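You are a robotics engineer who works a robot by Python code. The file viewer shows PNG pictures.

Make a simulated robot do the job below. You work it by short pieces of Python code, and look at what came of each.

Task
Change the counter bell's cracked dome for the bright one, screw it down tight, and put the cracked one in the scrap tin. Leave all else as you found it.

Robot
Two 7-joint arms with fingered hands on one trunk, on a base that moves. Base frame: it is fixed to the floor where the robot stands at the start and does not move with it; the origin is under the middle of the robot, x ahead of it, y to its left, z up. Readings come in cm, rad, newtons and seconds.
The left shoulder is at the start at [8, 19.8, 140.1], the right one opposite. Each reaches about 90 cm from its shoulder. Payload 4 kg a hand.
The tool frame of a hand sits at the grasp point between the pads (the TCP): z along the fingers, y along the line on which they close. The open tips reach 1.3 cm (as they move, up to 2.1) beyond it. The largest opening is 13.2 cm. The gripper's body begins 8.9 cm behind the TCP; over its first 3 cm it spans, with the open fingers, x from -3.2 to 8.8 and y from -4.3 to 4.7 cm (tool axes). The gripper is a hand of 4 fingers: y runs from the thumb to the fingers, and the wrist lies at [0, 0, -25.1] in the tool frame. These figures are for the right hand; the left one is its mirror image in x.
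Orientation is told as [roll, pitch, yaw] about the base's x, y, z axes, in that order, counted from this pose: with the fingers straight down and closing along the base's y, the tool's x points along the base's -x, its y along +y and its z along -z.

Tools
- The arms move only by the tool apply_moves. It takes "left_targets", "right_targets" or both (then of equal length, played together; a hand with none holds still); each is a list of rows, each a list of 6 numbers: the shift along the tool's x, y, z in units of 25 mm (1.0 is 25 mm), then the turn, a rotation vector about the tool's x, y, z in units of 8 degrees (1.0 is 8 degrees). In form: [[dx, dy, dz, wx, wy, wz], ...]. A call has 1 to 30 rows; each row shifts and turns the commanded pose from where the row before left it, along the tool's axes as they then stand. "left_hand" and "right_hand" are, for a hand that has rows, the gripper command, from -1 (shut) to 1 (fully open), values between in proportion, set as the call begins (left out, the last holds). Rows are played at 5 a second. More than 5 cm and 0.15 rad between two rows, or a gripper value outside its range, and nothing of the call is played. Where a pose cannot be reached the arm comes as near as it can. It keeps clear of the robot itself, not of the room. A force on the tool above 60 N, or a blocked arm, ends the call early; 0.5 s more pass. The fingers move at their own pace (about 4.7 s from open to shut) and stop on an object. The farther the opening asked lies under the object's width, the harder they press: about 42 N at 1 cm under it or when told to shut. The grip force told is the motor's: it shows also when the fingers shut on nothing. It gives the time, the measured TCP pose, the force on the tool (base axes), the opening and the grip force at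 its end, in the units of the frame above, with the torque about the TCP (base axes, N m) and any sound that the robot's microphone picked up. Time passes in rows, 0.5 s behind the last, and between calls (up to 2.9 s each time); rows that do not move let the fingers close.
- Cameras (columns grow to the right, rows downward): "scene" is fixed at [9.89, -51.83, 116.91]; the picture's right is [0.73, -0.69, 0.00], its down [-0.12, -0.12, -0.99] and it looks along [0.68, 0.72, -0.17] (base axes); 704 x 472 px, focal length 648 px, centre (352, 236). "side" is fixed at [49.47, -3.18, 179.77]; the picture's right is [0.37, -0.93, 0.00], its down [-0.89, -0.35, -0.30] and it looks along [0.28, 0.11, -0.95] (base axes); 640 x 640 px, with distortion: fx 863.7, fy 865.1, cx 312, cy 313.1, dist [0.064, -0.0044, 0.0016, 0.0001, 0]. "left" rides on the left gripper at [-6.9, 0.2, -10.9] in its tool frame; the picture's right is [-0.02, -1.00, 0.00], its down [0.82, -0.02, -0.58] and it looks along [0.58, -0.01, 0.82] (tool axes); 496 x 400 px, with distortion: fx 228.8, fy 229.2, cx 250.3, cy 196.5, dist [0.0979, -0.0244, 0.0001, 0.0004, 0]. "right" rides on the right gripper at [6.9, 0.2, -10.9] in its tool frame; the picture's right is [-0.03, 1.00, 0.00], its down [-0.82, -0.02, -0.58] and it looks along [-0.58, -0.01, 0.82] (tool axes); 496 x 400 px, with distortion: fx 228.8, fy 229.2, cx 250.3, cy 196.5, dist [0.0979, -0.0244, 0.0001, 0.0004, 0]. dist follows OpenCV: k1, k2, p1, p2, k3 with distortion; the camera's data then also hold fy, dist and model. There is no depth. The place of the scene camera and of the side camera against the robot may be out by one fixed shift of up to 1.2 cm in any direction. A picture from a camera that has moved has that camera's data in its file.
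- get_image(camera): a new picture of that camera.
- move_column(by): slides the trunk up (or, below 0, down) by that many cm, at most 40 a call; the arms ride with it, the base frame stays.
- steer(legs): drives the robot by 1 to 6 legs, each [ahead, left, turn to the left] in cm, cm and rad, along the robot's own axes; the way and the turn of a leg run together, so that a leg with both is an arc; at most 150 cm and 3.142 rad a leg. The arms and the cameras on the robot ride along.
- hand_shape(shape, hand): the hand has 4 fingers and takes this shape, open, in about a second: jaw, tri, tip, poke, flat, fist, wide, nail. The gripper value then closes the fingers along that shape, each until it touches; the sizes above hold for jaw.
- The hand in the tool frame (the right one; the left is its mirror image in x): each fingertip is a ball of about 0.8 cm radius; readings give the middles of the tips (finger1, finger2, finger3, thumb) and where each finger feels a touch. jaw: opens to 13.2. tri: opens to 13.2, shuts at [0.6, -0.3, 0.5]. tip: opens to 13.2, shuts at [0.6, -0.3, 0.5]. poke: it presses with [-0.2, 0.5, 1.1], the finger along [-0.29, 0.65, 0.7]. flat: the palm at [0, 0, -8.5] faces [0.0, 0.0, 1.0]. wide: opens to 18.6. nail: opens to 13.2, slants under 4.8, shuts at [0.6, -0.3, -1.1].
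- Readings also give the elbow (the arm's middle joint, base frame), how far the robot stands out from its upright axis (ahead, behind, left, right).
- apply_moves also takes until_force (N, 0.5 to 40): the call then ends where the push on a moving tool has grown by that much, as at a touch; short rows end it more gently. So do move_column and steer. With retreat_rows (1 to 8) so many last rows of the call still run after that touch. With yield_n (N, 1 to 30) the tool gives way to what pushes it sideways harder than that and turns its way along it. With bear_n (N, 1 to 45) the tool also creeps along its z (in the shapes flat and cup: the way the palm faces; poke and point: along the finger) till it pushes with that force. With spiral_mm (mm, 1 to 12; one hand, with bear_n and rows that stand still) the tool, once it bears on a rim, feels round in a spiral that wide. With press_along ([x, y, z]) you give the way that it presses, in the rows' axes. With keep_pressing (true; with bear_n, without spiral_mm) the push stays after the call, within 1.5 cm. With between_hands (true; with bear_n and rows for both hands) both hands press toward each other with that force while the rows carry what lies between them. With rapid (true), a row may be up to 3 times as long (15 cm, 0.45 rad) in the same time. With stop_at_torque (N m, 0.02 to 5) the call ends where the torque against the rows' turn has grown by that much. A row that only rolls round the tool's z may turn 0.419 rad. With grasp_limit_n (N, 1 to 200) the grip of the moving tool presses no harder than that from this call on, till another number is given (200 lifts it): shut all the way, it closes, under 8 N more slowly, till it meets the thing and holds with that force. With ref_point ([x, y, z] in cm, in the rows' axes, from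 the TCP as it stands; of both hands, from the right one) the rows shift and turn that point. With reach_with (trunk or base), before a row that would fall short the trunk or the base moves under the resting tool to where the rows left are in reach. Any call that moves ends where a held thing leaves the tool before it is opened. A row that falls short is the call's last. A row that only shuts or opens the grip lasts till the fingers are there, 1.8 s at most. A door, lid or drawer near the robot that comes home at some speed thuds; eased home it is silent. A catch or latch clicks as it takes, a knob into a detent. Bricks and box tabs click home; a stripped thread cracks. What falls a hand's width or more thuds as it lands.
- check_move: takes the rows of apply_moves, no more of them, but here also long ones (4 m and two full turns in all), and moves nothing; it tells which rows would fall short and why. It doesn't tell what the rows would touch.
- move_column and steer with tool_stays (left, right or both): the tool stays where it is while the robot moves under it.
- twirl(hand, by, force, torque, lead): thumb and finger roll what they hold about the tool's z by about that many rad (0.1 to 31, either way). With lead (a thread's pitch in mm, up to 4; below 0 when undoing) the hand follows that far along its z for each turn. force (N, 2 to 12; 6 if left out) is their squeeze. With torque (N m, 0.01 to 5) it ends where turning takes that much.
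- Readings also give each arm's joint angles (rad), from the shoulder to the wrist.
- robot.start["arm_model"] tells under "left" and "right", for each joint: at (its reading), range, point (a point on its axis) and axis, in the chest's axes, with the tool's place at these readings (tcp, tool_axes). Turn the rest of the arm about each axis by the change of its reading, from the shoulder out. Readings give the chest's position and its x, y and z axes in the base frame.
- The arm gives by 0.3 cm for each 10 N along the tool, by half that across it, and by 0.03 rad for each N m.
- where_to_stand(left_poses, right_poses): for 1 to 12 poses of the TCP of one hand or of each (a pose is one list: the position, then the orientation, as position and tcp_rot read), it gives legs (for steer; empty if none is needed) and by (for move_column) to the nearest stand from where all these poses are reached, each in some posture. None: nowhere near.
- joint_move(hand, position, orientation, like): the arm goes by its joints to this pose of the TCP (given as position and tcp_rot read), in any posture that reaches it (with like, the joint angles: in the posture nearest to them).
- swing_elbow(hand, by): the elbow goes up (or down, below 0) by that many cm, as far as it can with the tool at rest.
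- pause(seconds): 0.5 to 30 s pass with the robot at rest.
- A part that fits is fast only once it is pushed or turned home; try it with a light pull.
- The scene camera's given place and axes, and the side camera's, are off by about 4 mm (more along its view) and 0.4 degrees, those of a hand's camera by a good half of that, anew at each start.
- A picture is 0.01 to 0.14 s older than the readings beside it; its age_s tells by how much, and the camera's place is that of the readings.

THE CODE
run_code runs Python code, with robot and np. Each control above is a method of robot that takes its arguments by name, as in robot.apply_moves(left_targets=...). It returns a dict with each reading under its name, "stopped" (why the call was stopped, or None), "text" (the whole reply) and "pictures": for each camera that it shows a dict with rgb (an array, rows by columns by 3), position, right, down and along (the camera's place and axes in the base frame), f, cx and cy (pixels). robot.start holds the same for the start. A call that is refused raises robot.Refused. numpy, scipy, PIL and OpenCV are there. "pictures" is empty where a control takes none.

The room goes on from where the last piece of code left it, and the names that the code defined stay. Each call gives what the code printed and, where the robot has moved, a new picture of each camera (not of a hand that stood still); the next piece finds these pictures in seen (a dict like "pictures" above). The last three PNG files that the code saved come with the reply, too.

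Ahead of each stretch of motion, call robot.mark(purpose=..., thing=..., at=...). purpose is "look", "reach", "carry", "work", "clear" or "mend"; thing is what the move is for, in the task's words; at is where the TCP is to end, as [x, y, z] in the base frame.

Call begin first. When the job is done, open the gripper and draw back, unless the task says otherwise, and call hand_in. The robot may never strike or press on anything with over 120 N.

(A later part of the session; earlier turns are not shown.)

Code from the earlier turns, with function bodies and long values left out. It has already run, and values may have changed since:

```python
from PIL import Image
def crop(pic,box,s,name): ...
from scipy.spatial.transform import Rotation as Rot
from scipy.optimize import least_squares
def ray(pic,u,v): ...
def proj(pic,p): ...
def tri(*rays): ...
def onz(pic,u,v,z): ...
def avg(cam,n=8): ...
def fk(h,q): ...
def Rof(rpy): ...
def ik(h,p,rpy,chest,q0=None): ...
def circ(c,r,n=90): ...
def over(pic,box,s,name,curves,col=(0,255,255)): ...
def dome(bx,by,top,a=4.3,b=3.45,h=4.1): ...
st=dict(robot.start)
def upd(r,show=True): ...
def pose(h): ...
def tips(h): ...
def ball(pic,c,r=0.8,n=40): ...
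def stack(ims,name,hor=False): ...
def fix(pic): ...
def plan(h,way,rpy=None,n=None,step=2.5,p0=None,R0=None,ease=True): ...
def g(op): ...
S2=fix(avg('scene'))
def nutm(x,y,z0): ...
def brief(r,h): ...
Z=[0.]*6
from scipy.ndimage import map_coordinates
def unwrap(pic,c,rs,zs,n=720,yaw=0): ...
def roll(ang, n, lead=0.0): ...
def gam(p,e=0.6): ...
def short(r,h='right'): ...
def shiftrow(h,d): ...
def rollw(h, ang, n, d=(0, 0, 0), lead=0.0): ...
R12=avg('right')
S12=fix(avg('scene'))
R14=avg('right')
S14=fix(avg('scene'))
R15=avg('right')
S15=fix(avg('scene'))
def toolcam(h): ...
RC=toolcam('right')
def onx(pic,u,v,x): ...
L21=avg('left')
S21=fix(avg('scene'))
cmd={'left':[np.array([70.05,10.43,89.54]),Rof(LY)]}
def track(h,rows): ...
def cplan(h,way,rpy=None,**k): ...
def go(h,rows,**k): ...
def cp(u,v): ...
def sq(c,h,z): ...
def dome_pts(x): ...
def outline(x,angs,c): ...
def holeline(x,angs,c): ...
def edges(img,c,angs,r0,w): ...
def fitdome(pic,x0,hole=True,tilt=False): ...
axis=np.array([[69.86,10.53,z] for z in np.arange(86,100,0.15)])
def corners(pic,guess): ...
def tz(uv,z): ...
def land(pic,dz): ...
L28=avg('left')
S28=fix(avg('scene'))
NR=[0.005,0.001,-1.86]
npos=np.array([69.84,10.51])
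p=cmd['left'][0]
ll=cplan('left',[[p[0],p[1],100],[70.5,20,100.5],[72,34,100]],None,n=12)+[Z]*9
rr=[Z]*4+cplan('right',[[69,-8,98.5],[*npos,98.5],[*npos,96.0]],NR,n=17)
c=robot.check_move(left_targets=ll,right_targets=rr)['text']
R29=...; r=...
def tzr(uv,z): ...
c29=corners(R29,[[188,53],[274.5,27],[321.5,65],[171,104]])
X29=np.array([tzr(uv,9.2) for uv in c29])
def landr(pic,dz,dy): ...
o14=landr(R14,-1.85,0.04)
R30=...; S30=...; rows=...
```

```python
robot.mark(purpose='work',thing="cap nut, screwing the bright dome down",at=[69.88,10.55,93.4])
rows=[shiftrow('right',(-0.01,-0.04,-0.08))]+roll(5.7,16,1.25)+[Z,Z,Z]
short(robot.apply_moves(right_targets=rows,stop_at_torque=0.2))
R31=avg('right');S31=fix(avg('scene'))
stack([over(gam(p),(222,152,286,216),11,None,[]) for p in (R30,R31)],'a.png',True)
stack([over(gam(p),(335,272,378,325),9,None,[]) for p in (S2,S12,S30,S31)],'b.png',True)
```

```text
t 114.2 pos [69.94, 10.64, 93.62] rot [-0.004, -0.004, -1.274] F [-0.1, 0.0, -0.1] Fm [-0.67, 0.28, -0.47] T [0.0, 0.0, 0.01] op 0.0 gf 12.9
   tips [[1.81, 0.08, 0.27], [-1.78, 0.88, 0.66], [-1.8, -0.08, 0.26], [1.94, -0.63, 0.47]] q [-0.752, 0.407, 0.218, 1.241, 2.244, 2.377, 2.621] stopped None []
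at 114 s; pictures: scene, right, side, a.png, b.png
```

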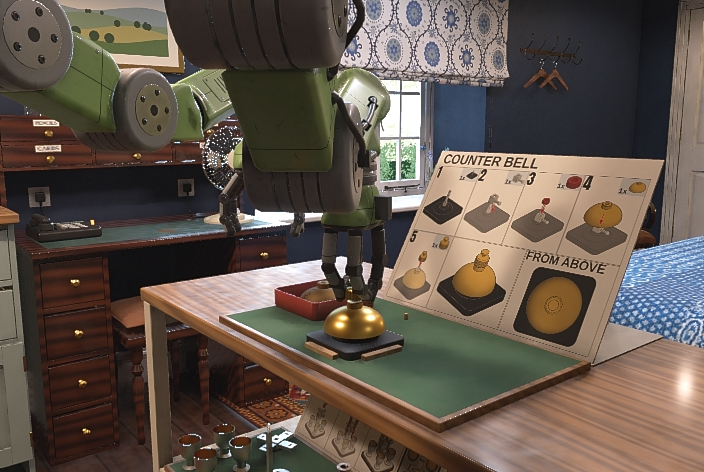

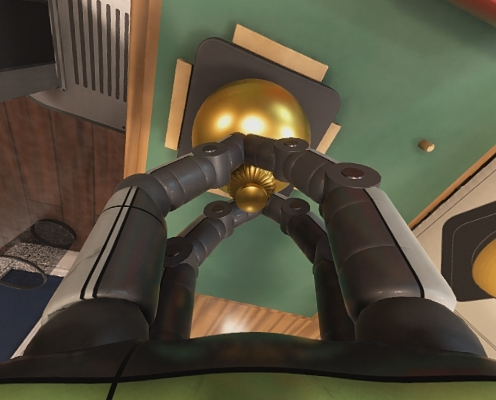

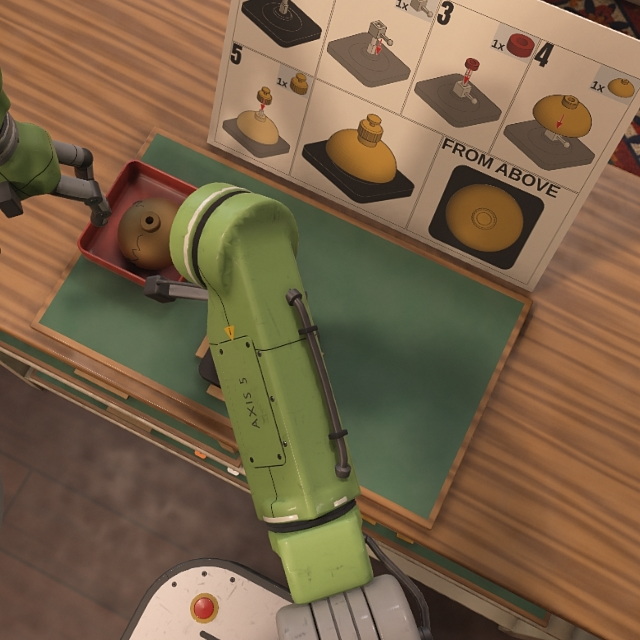

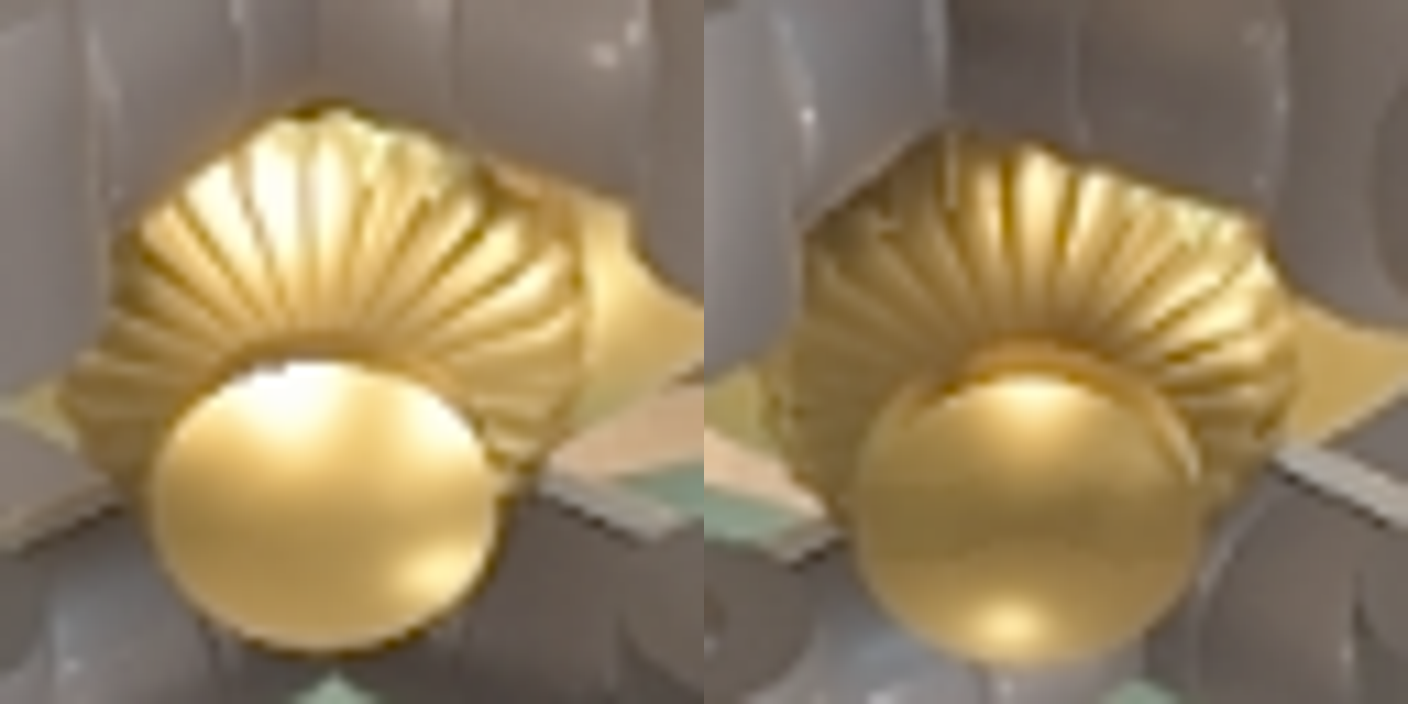

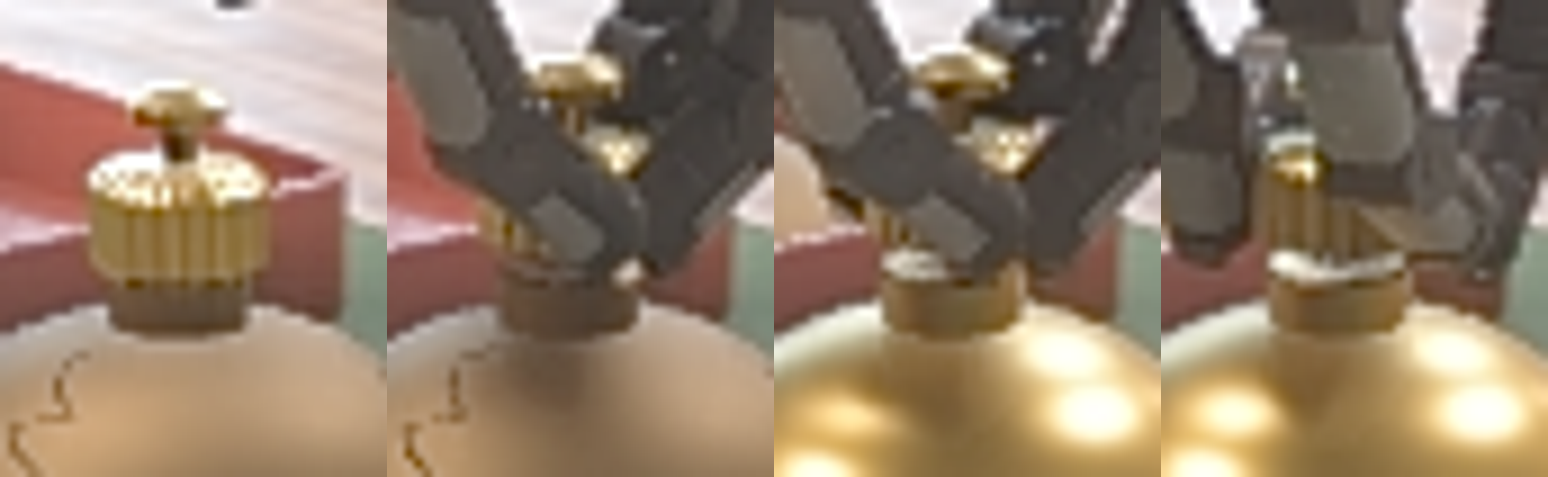

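```python
SS=[]
for i in range(2):
    r=short(robot.apply_moves(right_targets=[Z]+rollw('right',-5.7,14,(-0.01,-0.01,0.02)),right_hand=g(1.8)))
    if r['stopped']: break
    SS.append(fix(avg('scene')))
    r=short(robot.apply_moves(right_targets=[Z]+roll(5.7,15,1.25),right_hand=-1,stop_at_torque=0.2))
    SS.append(fix(avg('scene')))
    if r['stopped']: break
R32=avg('right')
stack([over(gam(p),(222,152,286,216),11,None,[]) for p in (R31,R32)],'a.png',True)
stack([over(gam(p),(338,272,372,318),9,None,[]) for p in [S2]+SS],'b.png',True)
```

```text
t 118.3 pos [69.86, 10.57, 93.78] rot [0.0, -0.003, -1.854] F [0.4, 0.6, 0.0] Fm None T [0.0, 0.0, 0.0] op 1.87 gf 0.2
   tips [[1.81, 1.7, 0.5], [-1.78, 1.75, 0.46], [-1.75, -1.76, 0.5], [1.89, -1.76, 0.39]] q [-0.754, 0.157, 0.869, 0.689, 2.409, 2.121, -2.913] stopped None []
t 123.0 pos [69.75, 10.52, 93.53] rot [-0.003, 0.001, -1.28] F [-1.2, -0.7, 0.3] Fm None T [0.05, 0.02, 0.05] op 0.02 gf 13.1
   tips [[1.79, 0.58, 0.52], [-1.77, 0.77, 0.58], [-1.8, 0.04, 0.3], [1.94, -0.38, 0.49]] q [-0.75, 0.414, 0.201, 1.251, 2.25, 2.377, 2.627] stopped None []
t 127.1 pos [70.01, 10.72, 93.62] rot [0.005, 0.0, -1.855] F [0.1, -0.4, -0.8] Fm None T [0.01, 0.01, -0.02] op 1.75 gf 0.1
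   tips [[1.83, 1.64, 0.52], [-1.75, 1.74, 0.56], [-1.82, -1.78, 0.44], [1.89, -1.75, 0.45]] q [-0.754, 0.157, 0.845, 0.703, 2.421, 2.1, -2.904] stopped None []
t 131.7 pos [69.98, 10.49, 93.5] rot [0.0, -0.006, -1.278] F [0.7, 1.2, 0.9] Fm None T [0.01, -0.02, 0.03] op 0.0 gf 18.0
   tips [[1.85, 0.61, 0.36], [-1.8, 0.46, 0.47], [-1.73, -0.45, 0.55], [1.82, -0.11, 0.38]] q [-0.752, 0.41, 0.201, 1.239, 2.264, 2.347, 2.646] stopped None []
at 132 s; pictures: scene, side, a.png, b.png
```

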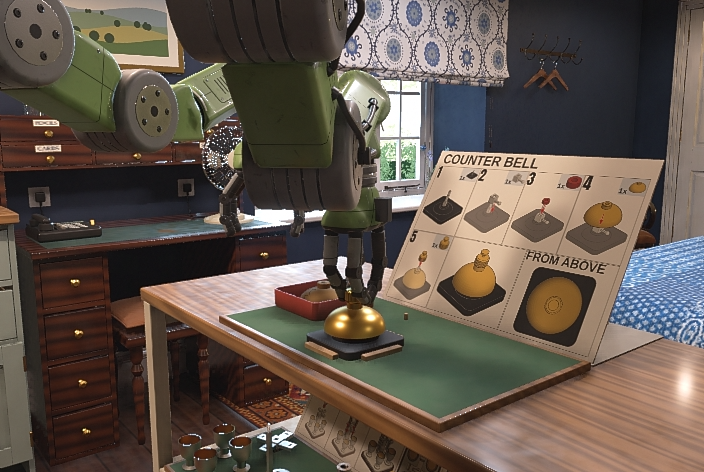

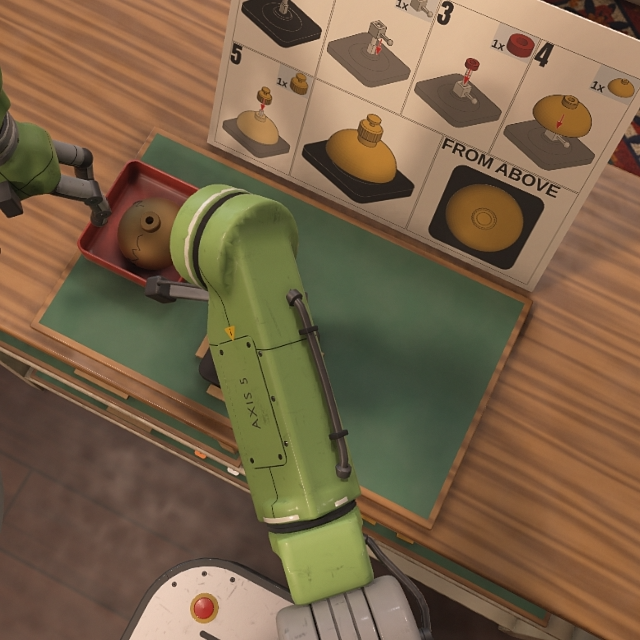

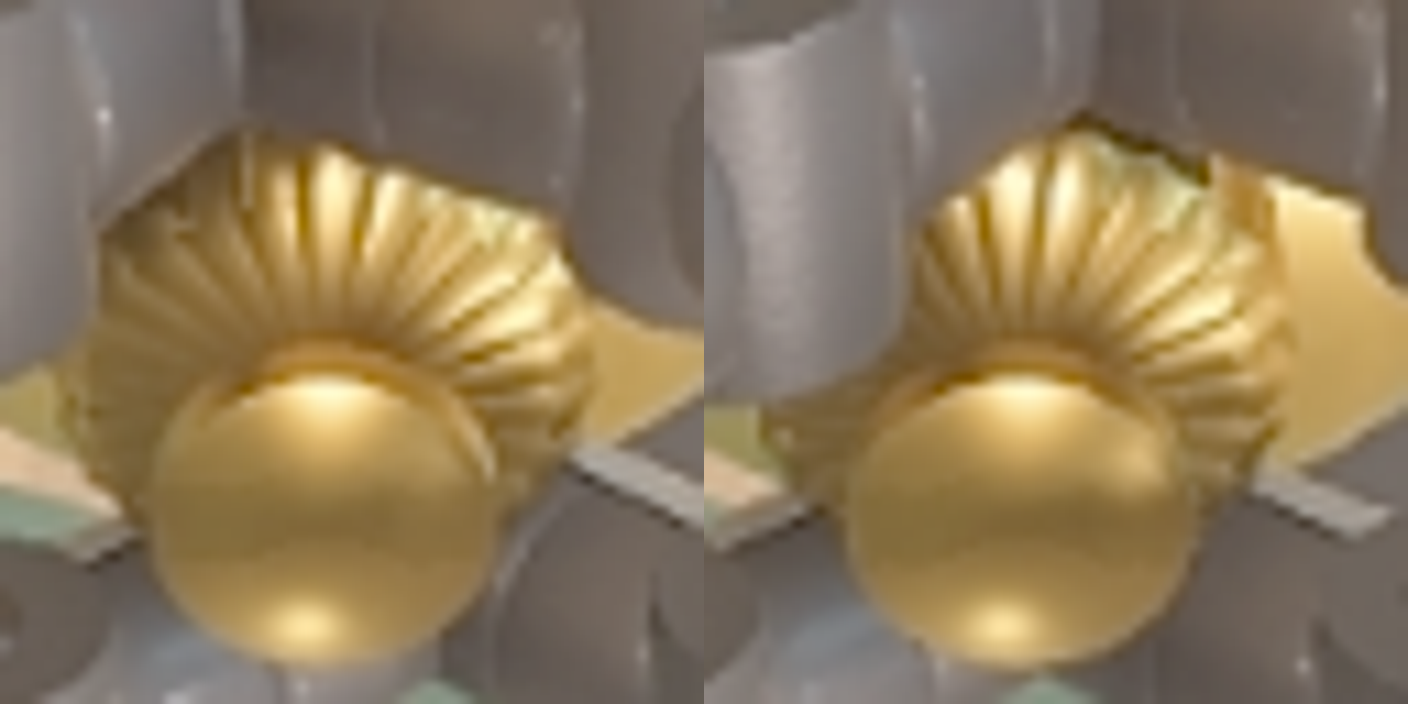

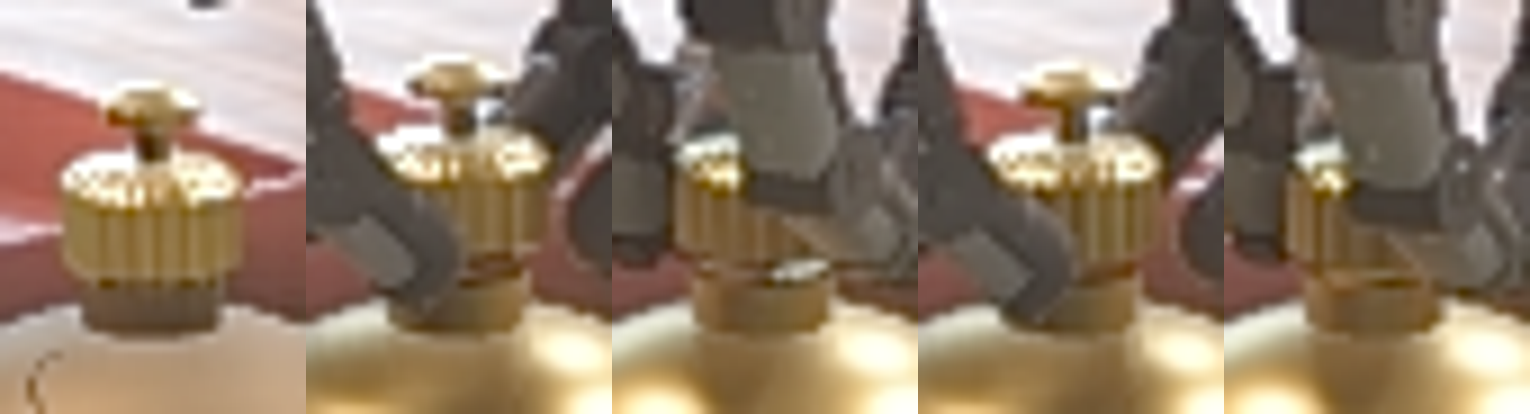

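```python
r=short(robot.apply_moves(right_targets=[Z]+rollw('right',-5.7,14,(0,0,0.02)),right_hand=g(1.8)))
S33=fix(avg('scene'))
r=short(robot.apply_moves(right_targets=[Z]+roll(5.7,15,1.25),right_hand=-1,stop_at_torque=0.12))
S34=fix(avg('scene'));R34=avg('right')
stack([over(gam(p),(222,152,286,216),11,None,[]) for p in (R32,R34)],'a.png',True)
stack([over(gam(p),(338,272,372,318),9,None,[]) for p in [S2,SS[2],S33,SS[3],S34]],'b.png',True)
```

```text
t 135.8 pos [69.92, 10.52, 93.42] rot [-0.001, -0.003, -1.853] F [0.3, 0.1, 0.4] Fm None T [0.03, 0.0, -0.01] op 1.81 gf 0.0
   tips [[1.76, 1.71, 0.53], [-1.83, 1.69, 0.47], [-1.91, -1.73, 0.5], [1.84, -1.73, 0.44]] q [-0.752, 0.166, 0.826, 0.717, 2.417, 2.11, -2.913] stopped None []
t 140.7 pos [69.88, 10.67, 93.25] rot [0.001, -0.002, -1.274] F [-0.8, -2.6, 0.0] Fm None T [-0.01, 0.0, 0.04] op 0.0 gf 14.0
   tips [[1.8, 0.63, 0.57], [-1.86, 0.32, 0.53], [-1.78, -0.28, 0.24], [1.91, -0.22, 0.39]] q [-0.754, 0.412, 0.19, 1.244, 2.271, 2.339, 2.649] stopped None []
at 141 s; pictures: scene, side, a.png, b.png
```

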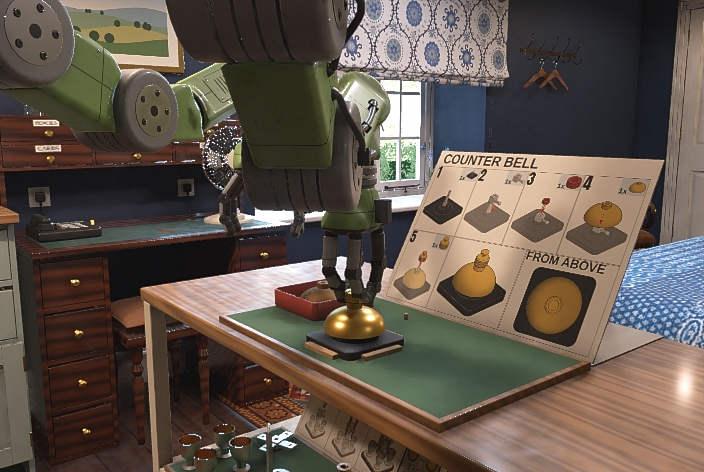

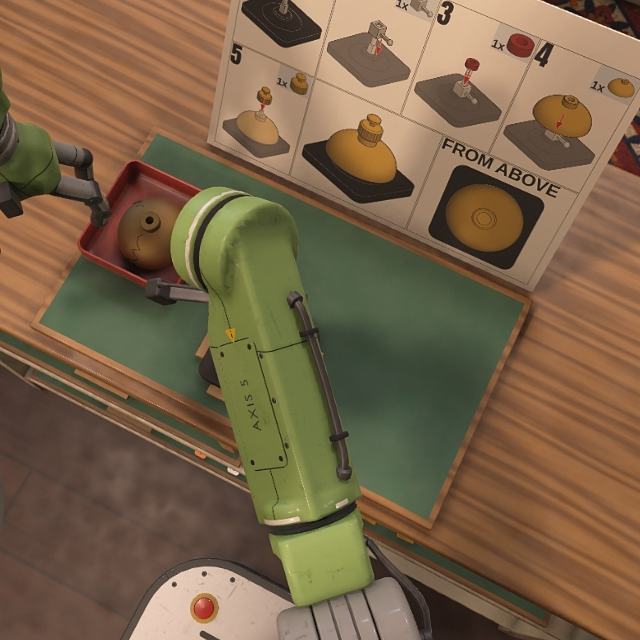

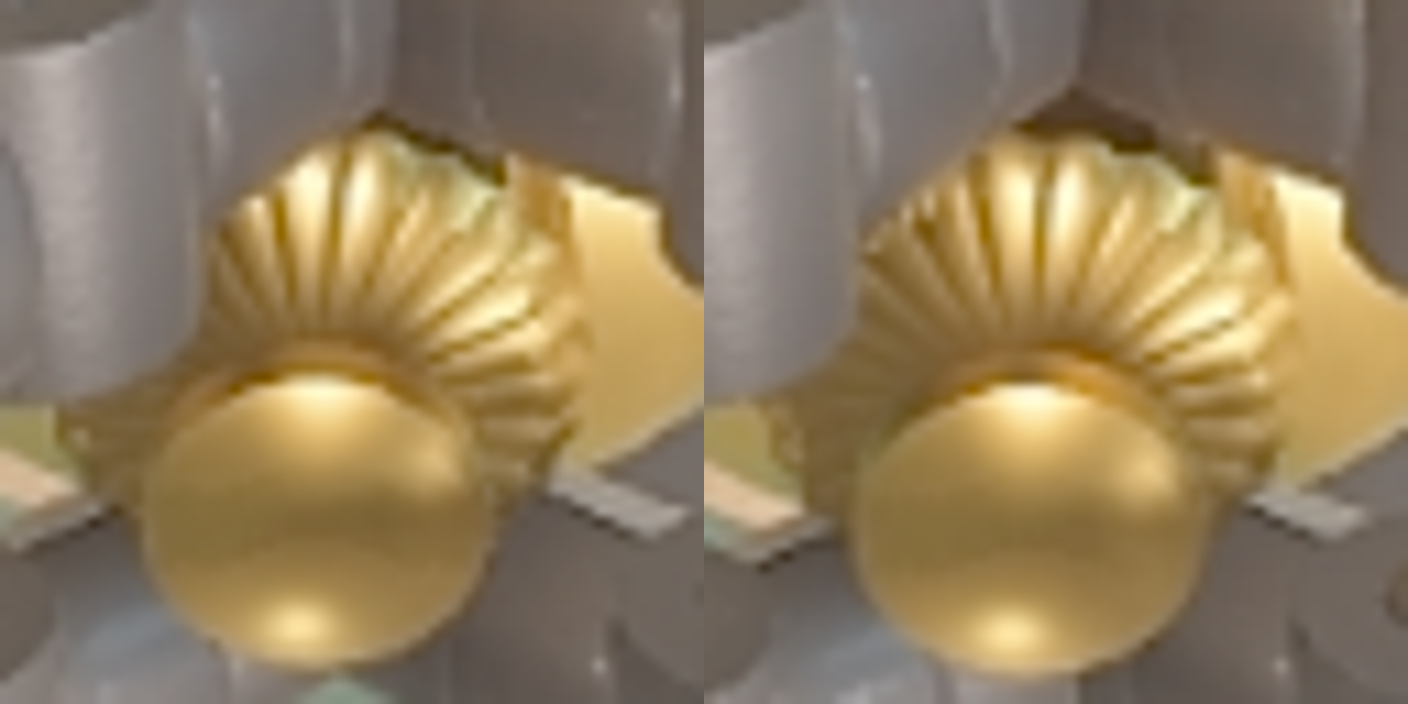

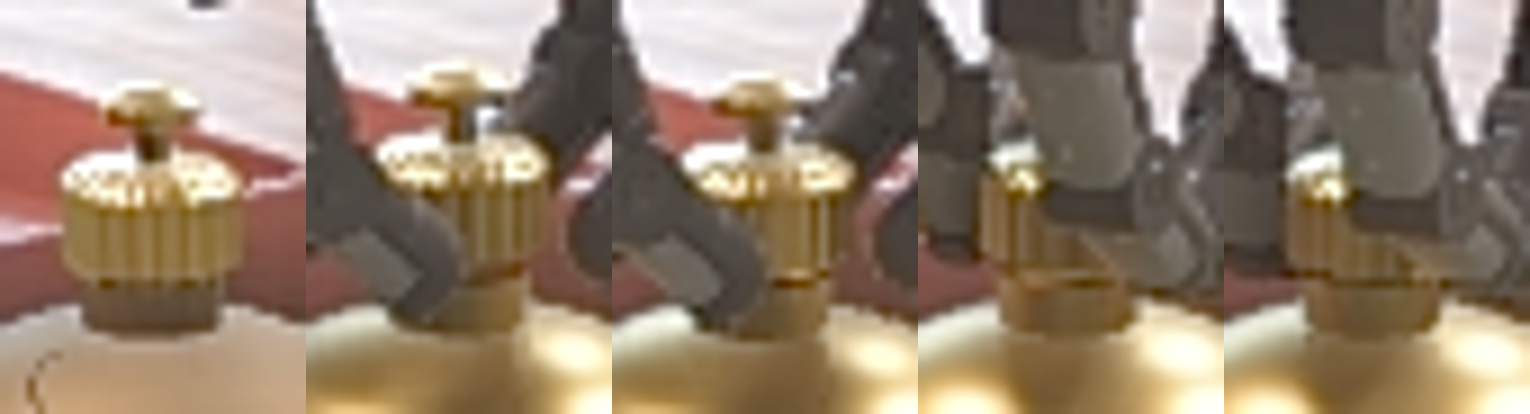

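```python
r=short(robot.apply_moves(right_targets=[Z]+rollw('right',-5.7,14,(0,-0.02,0.06)),right_hand=g(1.8)))
S35=fix(avg('scene'));R35=avg('right')
r=short(robot.apply_moves(right_targets=[Z]+roll(5.5,25,0.8),right_hand=-1,grasp_limit_n=30,stop_at_torque=0.12))
S36=fix(avg('scene'));R36=avg('right')
stack([over(gam(p),(222,152,286,216),11,None,[]) for p in (R35,R36)],'a.png',True)
stack([over(gam(p),(338,272,372,318),10,None,[]) for p in [S2,S33,S35,S36]],'b.png',True)
```

```text
t 144.8 pos [69.9, 10.63, 93.26] rot [0.002, -0.001, -1.854] F [0.4, -0.3, -0.4] Fm None T [-0.01, 0.03, 0.02] op 1.7 gf 0.1
   tips [[1.8, 1.59, 0.46], [-1.79, 1.7, 0.46], [-1.89, -1.7, 0.57], [1.81, -1.67, 0.55]] q [-0.752, 0.169, 0.81, 0.73, 2.417, 2.108, -2.909] stopped None []
t 151.1 pos [69.89, 10.67, 93.21] rot [-0.005, 0.0, -0.435] F [0.7, 2.1, -1.0] Fm None T [0.0, -0.01, 0.1] op 0.0 gf 29.8
   tips [[1.82, 0.13, 0.25], [-1.78, 1.02, 0.72], [-1.75, 0.16, 0.16], [1.94, -0.73, 0.64]] q [-0.752, 0.38, 0.262, 1.194, 2.281, 2.325, 1.82] stopped stopped in row 24 (right hand): the torque grew by the amount asked; the commanded pose is now the measured one ['stopped in row 24 (right hand): the torque grew by the amount asked; the commanded pose is now the measured one']
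at 151 s; pictures: scene, right, side, a.png, b.png
```

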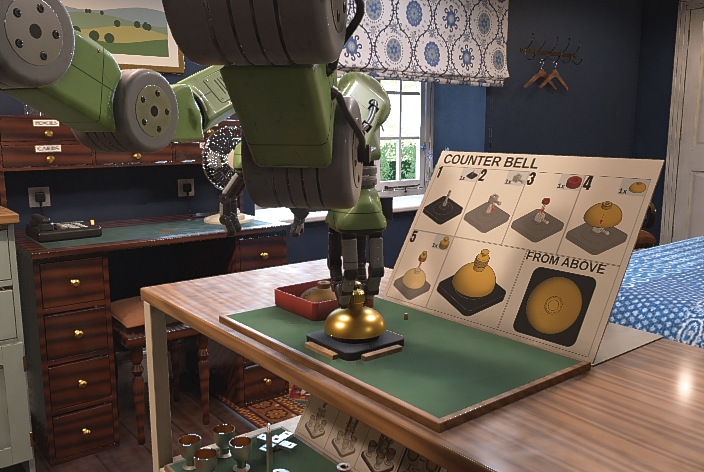

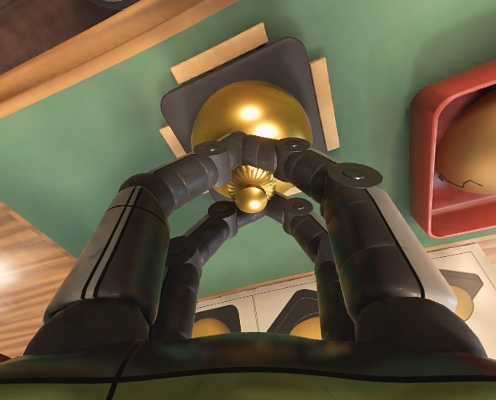

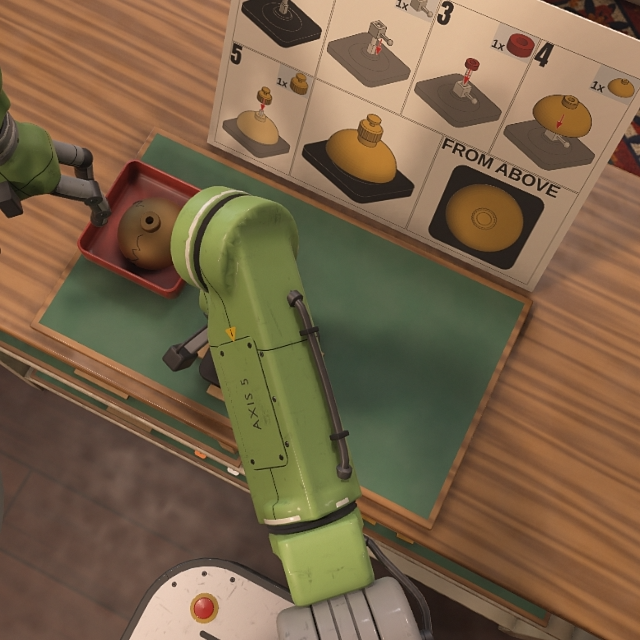

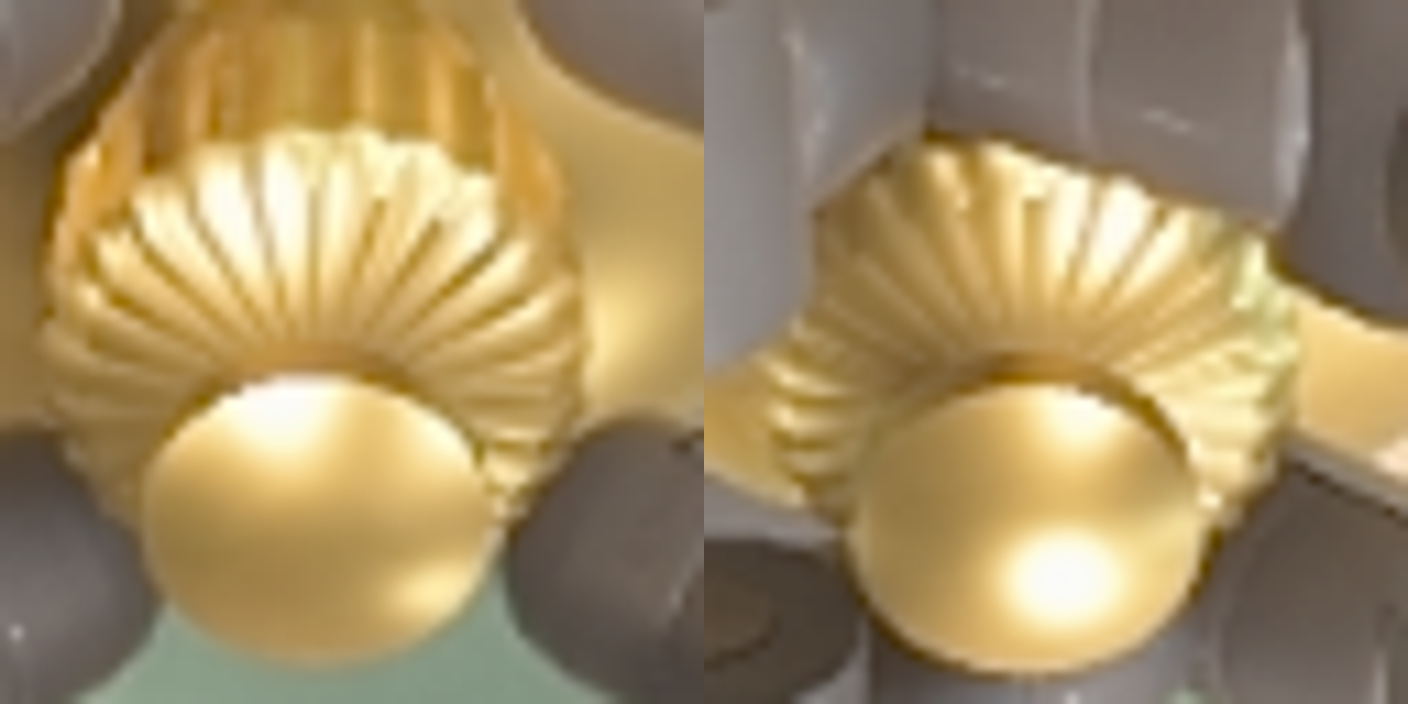

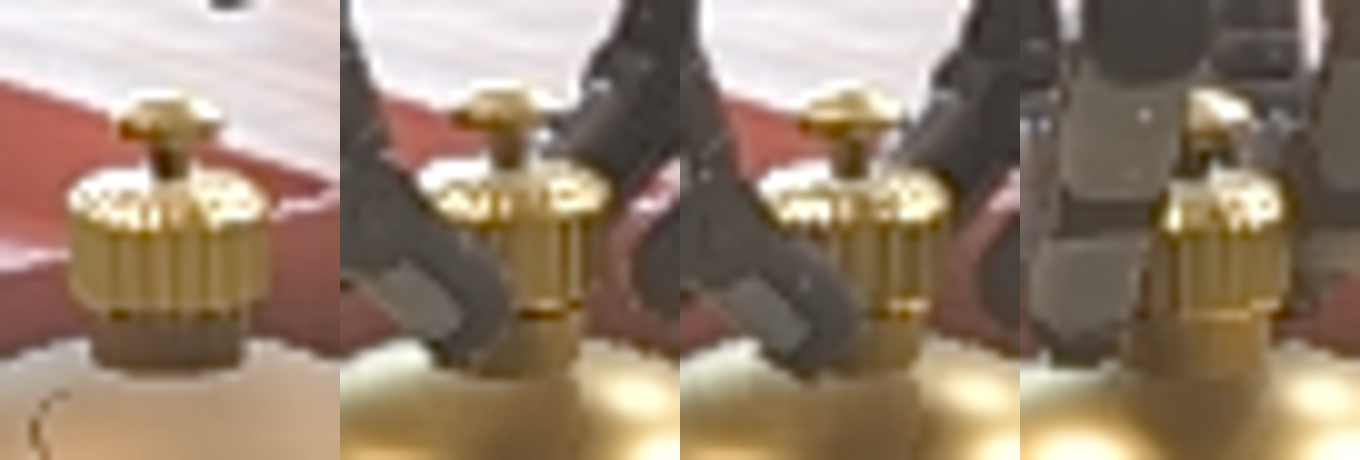

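```python
r=short(robot.apply_moves(right_targets=roll(0.15,3)+[Z,Z],right_hand=-1,grasp_limit_n=200,stop_at_torque=0.18))
S37=fix(avg('scene'));R37=avg('right')
stack([over(gam(p),(222,152,286,216),11,None,[]) for p in (R36,R37)],'a.png',True)
stack([over(gam(p),(338,272,372,318),12,None,[]) for p in [S2,S36,S37]],'b.png',True)
def knurl(pic,yaw):
    # unwrap the nut's top in world angle, about its centre in the hand camera
    q=dict(RC); q['rgb']=pic['rgb']; c=tzr((251.7,186.3),-0.3)
    t=np.linspace(-2.0,2.0,800)+yaw-(-0.435); out=[]
    for rr_ in np.linspace(0.7,1.45,40):
        uv=proj(q,np.c_[c[0]+rr_*np.cos(t),c[1]+rr_*np.sin(t),np.full(len(t),-0.3)])-0.5
        out.append(np.stack([map_coordinates(pic['rgb'][...,k].astype(float),[uv[:,1],uv[:,0]],order=3) for k in range(3)],-1))
    return Image.fromarray(np.clip(np.array(out),0,255).astype(np.uint8)).resize((1400,140))
stack([knurl(R36,-0.435),knurl(R37,st['right_tcp_rot'][2])],'c.png')
```

```text
t 152.2 pos [69.88, 10.58, 93.18] rot [-0.002, 0.001, -0.588] F [-0.7, 0.6, -0.6] Fm [-1.12, 0.11, -0.11] T [-0.02, 0.02, 0.13] op 0.0 gf 41.9
   tips [[1.78, 0.05, 0.18], [-1.78, 1.02, 0.72], [-1.82, 0.35, 0.13], [1.94, -0.73, 0.64]] q [-0.752, 0.389, 0.246, 1.199, 2.283, 2.325, 1.972] stopped None []
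at 152 s; pictures: scene, right, side, a.png, b.png, c.png
```

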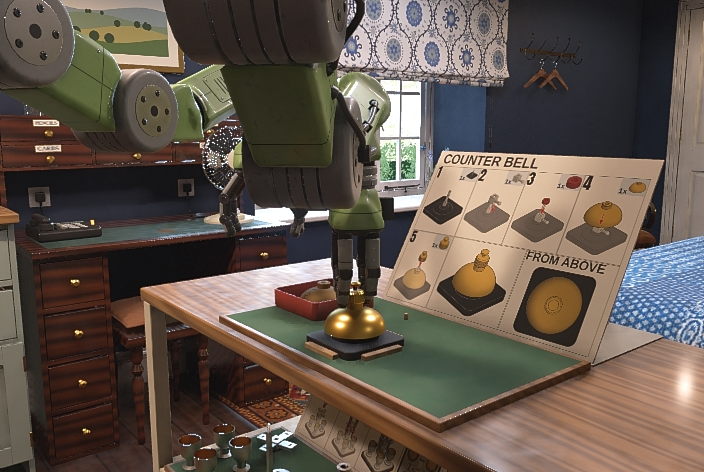

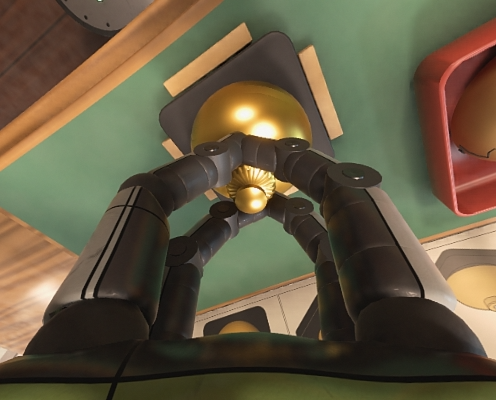

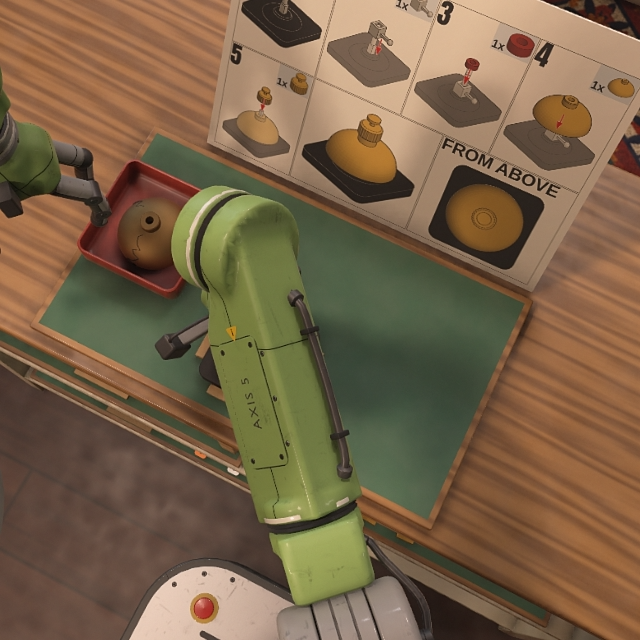

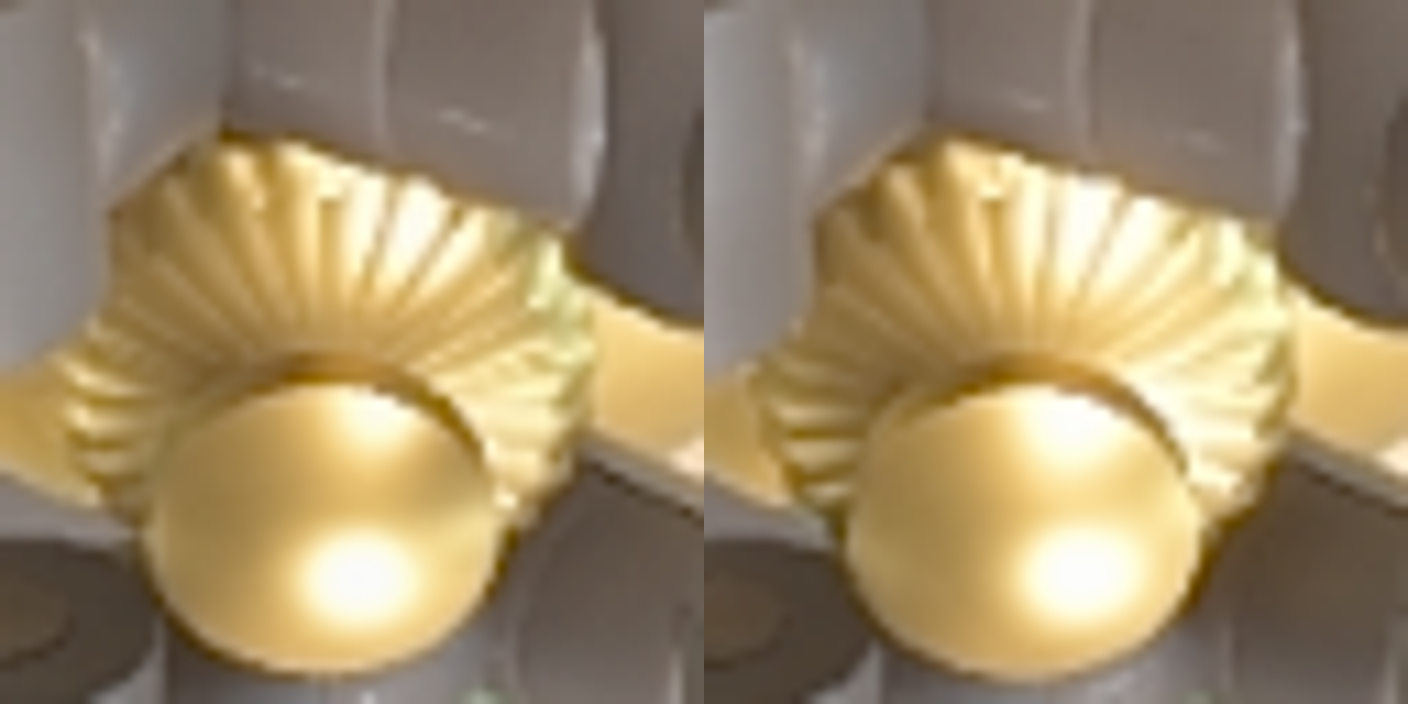

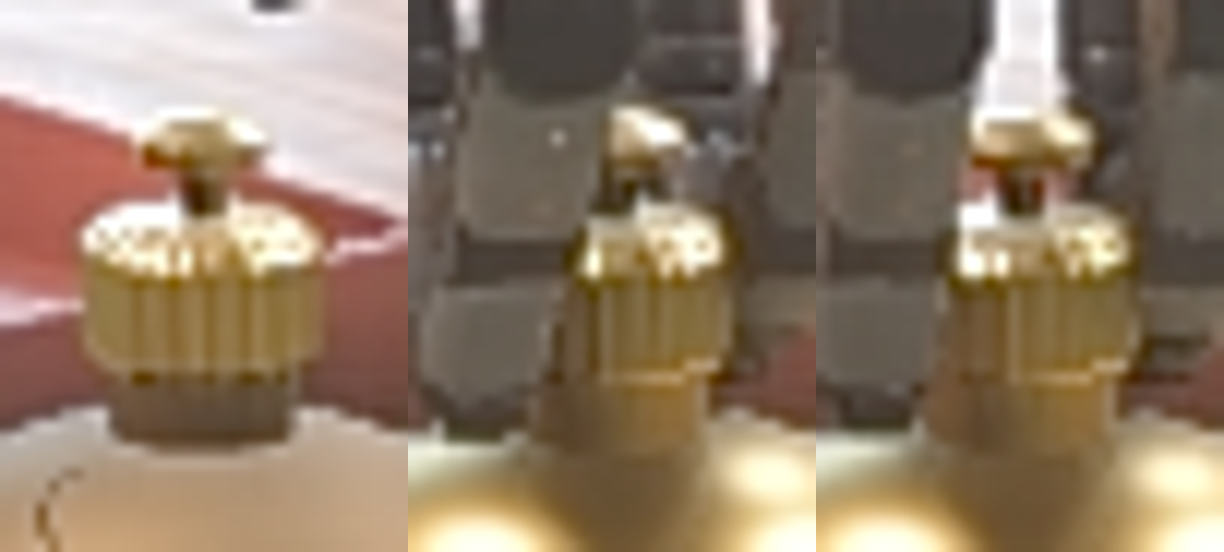

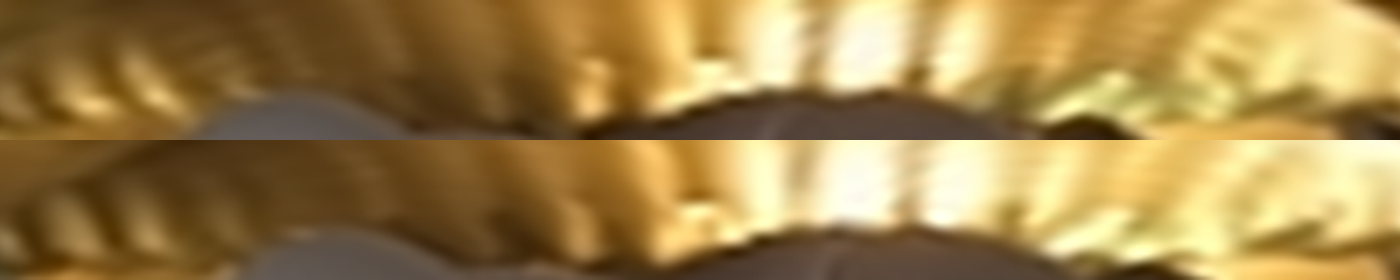

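```python
p,R=pose('right'); y0=st['right_tcp_rot'][2]; y1=y0+0.45
nutc=p.copy()
tgt=nutc+[0,0,0.25]-Rof([0,0,y1])@np.array([1.82,0,0])
robot.mark(purpose='work',thing="cap nut, screwing the bright dome down tight",at=[float(x) for x in tgt])
rows=[Z]+plan('right',[tgt],[st['right_tcp_rot'][0],st['right_tcp_rot'][1],y1],n=6)
short(robot.apply_moves(right_targets=rows,right_hand=g(3.9)))
R38=avg('right');S38=fix(avg('scene'));tp=tips('right')
over(gam(R38),(180,95,320,225),7,'a.png',[ball(R38,c) for c in tp]+nutm(*((tp[0]+tp[3])/2)[:2],92.15))
over(gam(S38),(320,262,390,335),10,'b.png',[])
```

```text
t 154.8 pos [71.79, 10.48, 93.5] rot [-0.009, -0.005, -0.139] F [-0.3, -0.5, -0.5] Fm None T [0.0, -0.01, -0.01] op 3.99 gf 0.1
   tips [[1.82, 2.88, 0.46], [-1.81, 2.67, 0.43], [-1.79, -2.75, 0.46], [1.89, -2.68, 0.46]] q [-0.73, 0.429, 0.264, 1.117, 2.306, 2.279, 1.529] stopped None []
at 155 s; pictures: scene, right, side, a.png, b.png
```

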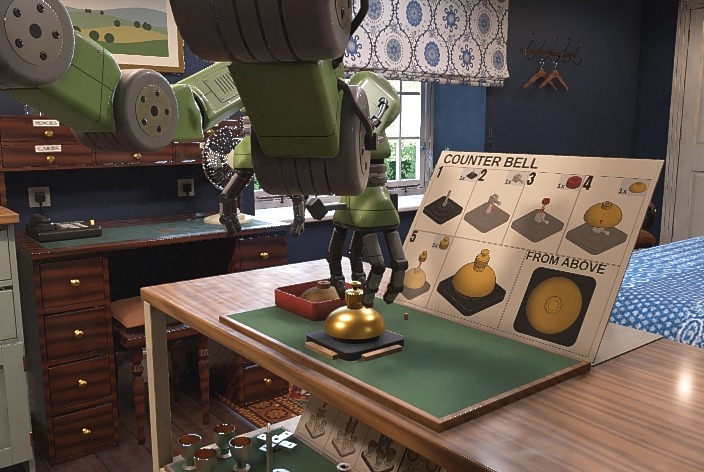

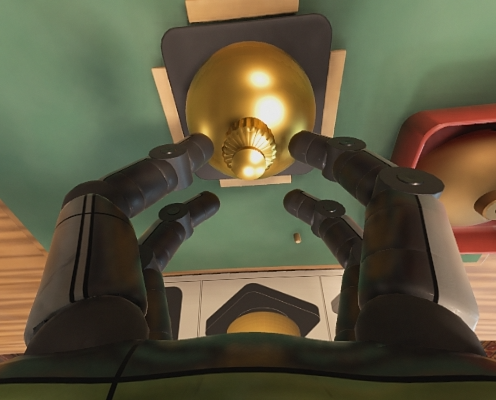

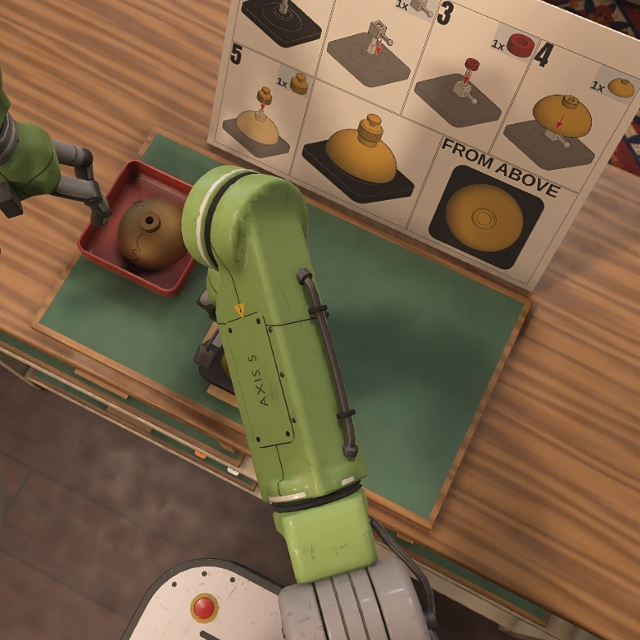

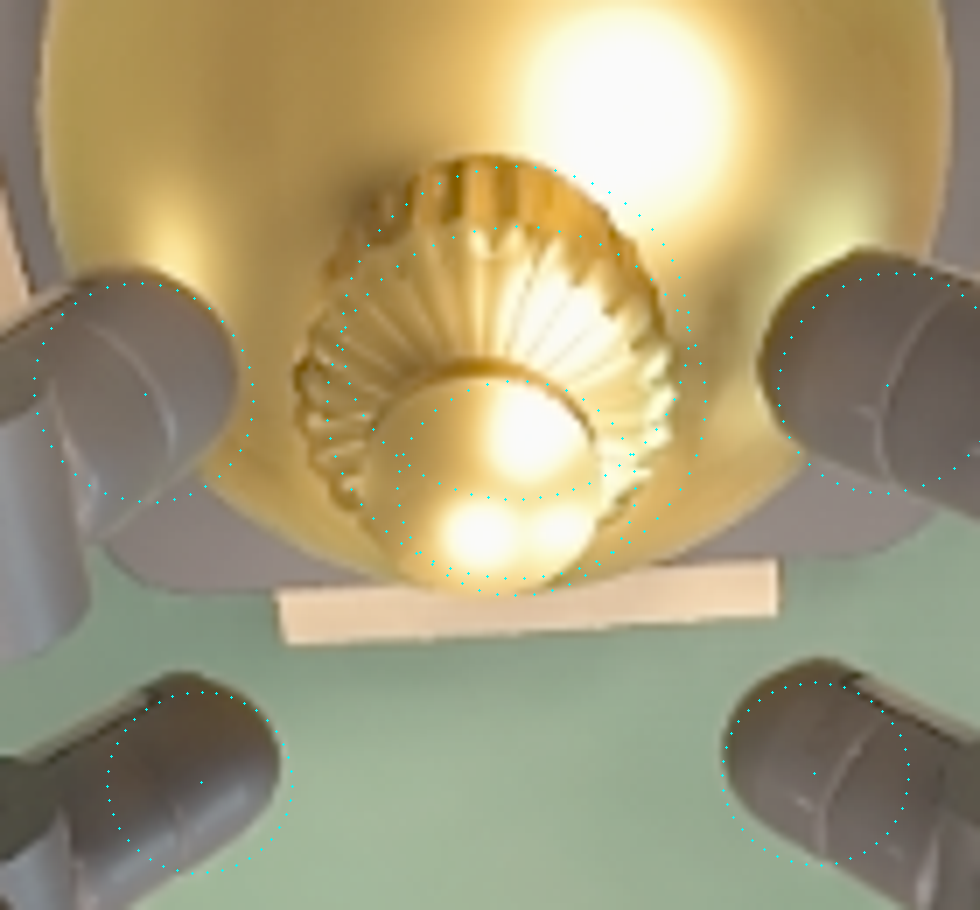

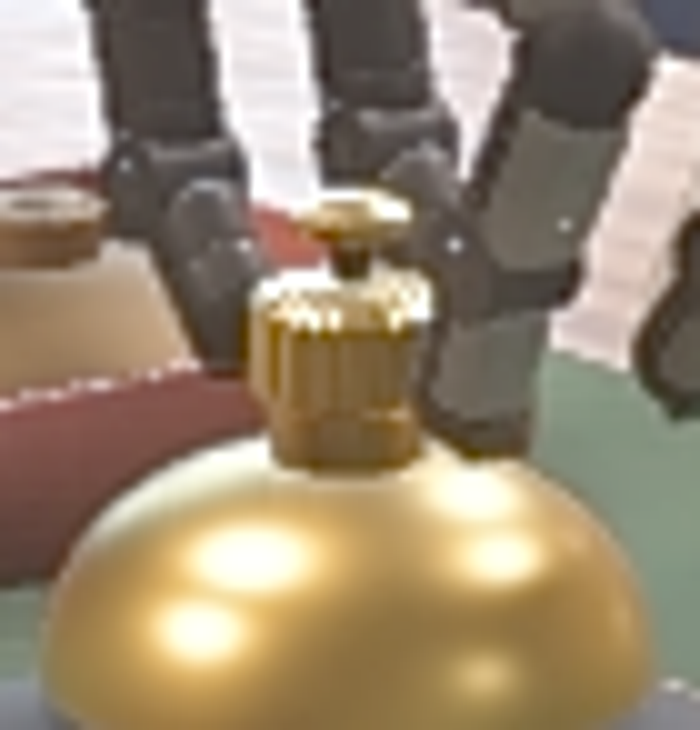

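```python
r=short(robot.apply_moves(right_targets=[[0.02/2.5,-0.09/2.5,0,0,0,0]]+[Z]*8,right_hand=-1,grasp_limit_n=25))
R39=avg('right');S39=fix(avg('scene'));y39=st['right_tcp_rot'][2]
ft=np.array(st['right_fingertips'])
if st['right_grasp_force']>15 and ft[0,1]-ft[3,1]>3.2:
    r=short(robot.apply_moves(right_targets=roll(0.8,20),ref_point=[1.83,0,0.5],stop_at_torque=0.27))
R40=avg('right');S40=fix(avg('scene'));y40=st['right_tcp_rot'][2]
stack([over(gam(p),(205,105,295,195),8,None,[]) for p in (R39,R40)],'a.png',True)
stack([over(gam(p),(338,272,372,318),12,None,[]) for p in [S2,S39,S40]],'b.png',True)
```

```text
t 158.3 pos [71.68, 10.43, 93.34] rot [-0.008, -0.004, -0.142] F [-0.4, -1.0, -0.4] Fm [-0.2, -0.2, 0.1] T [0.0, -0.03, -0.18] op 1.59 gf 25.3
   tips [[1.77, 1.8, 0.37], [-1.74, 0.39, 0.37], [-1.81, -0.45, 0.37], [1.85, -1.78, 0.38]] q [-0.73, 0.424, 0.265, 1.122, 2.304, 2.281, 1.532] stopped None ['right_touch: [[1.89, 1.31, 0.36], -, -, [1.7, -1.29, 0.44]]']
t 164.8 pos [71.0, 9.16, 93.45] rot [-0.002, -0.01, -0.878] F [1.5, 2.6, 0.4] Fm None T [0.0, 0.0, 0.21] op 1.57 gf 24.6
   tips [[1.77, 1.8, 0.37], [-1.74, 0.39, 0.37], [-1.81, -0.45, 0.37], [1.75, -1.68, 0.36]] q [-0.719, 0.394, 0.23, 1.222, 2.264, 2.342, 2.215] stopped stopped in row 20 (right hand): the torque grew by the amount asked; the commanded pose is now the measured one ['right_touch: [[1.74, 1.34, 0.41], -, -, [1.87, -1.34, 0.45]]', 'stopped in row 20 (right hand): the torque grew by the amount asked; the commanded pose is now the measured one']
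at 165 s; pictures: scene, right, side, a.png, b.png
```

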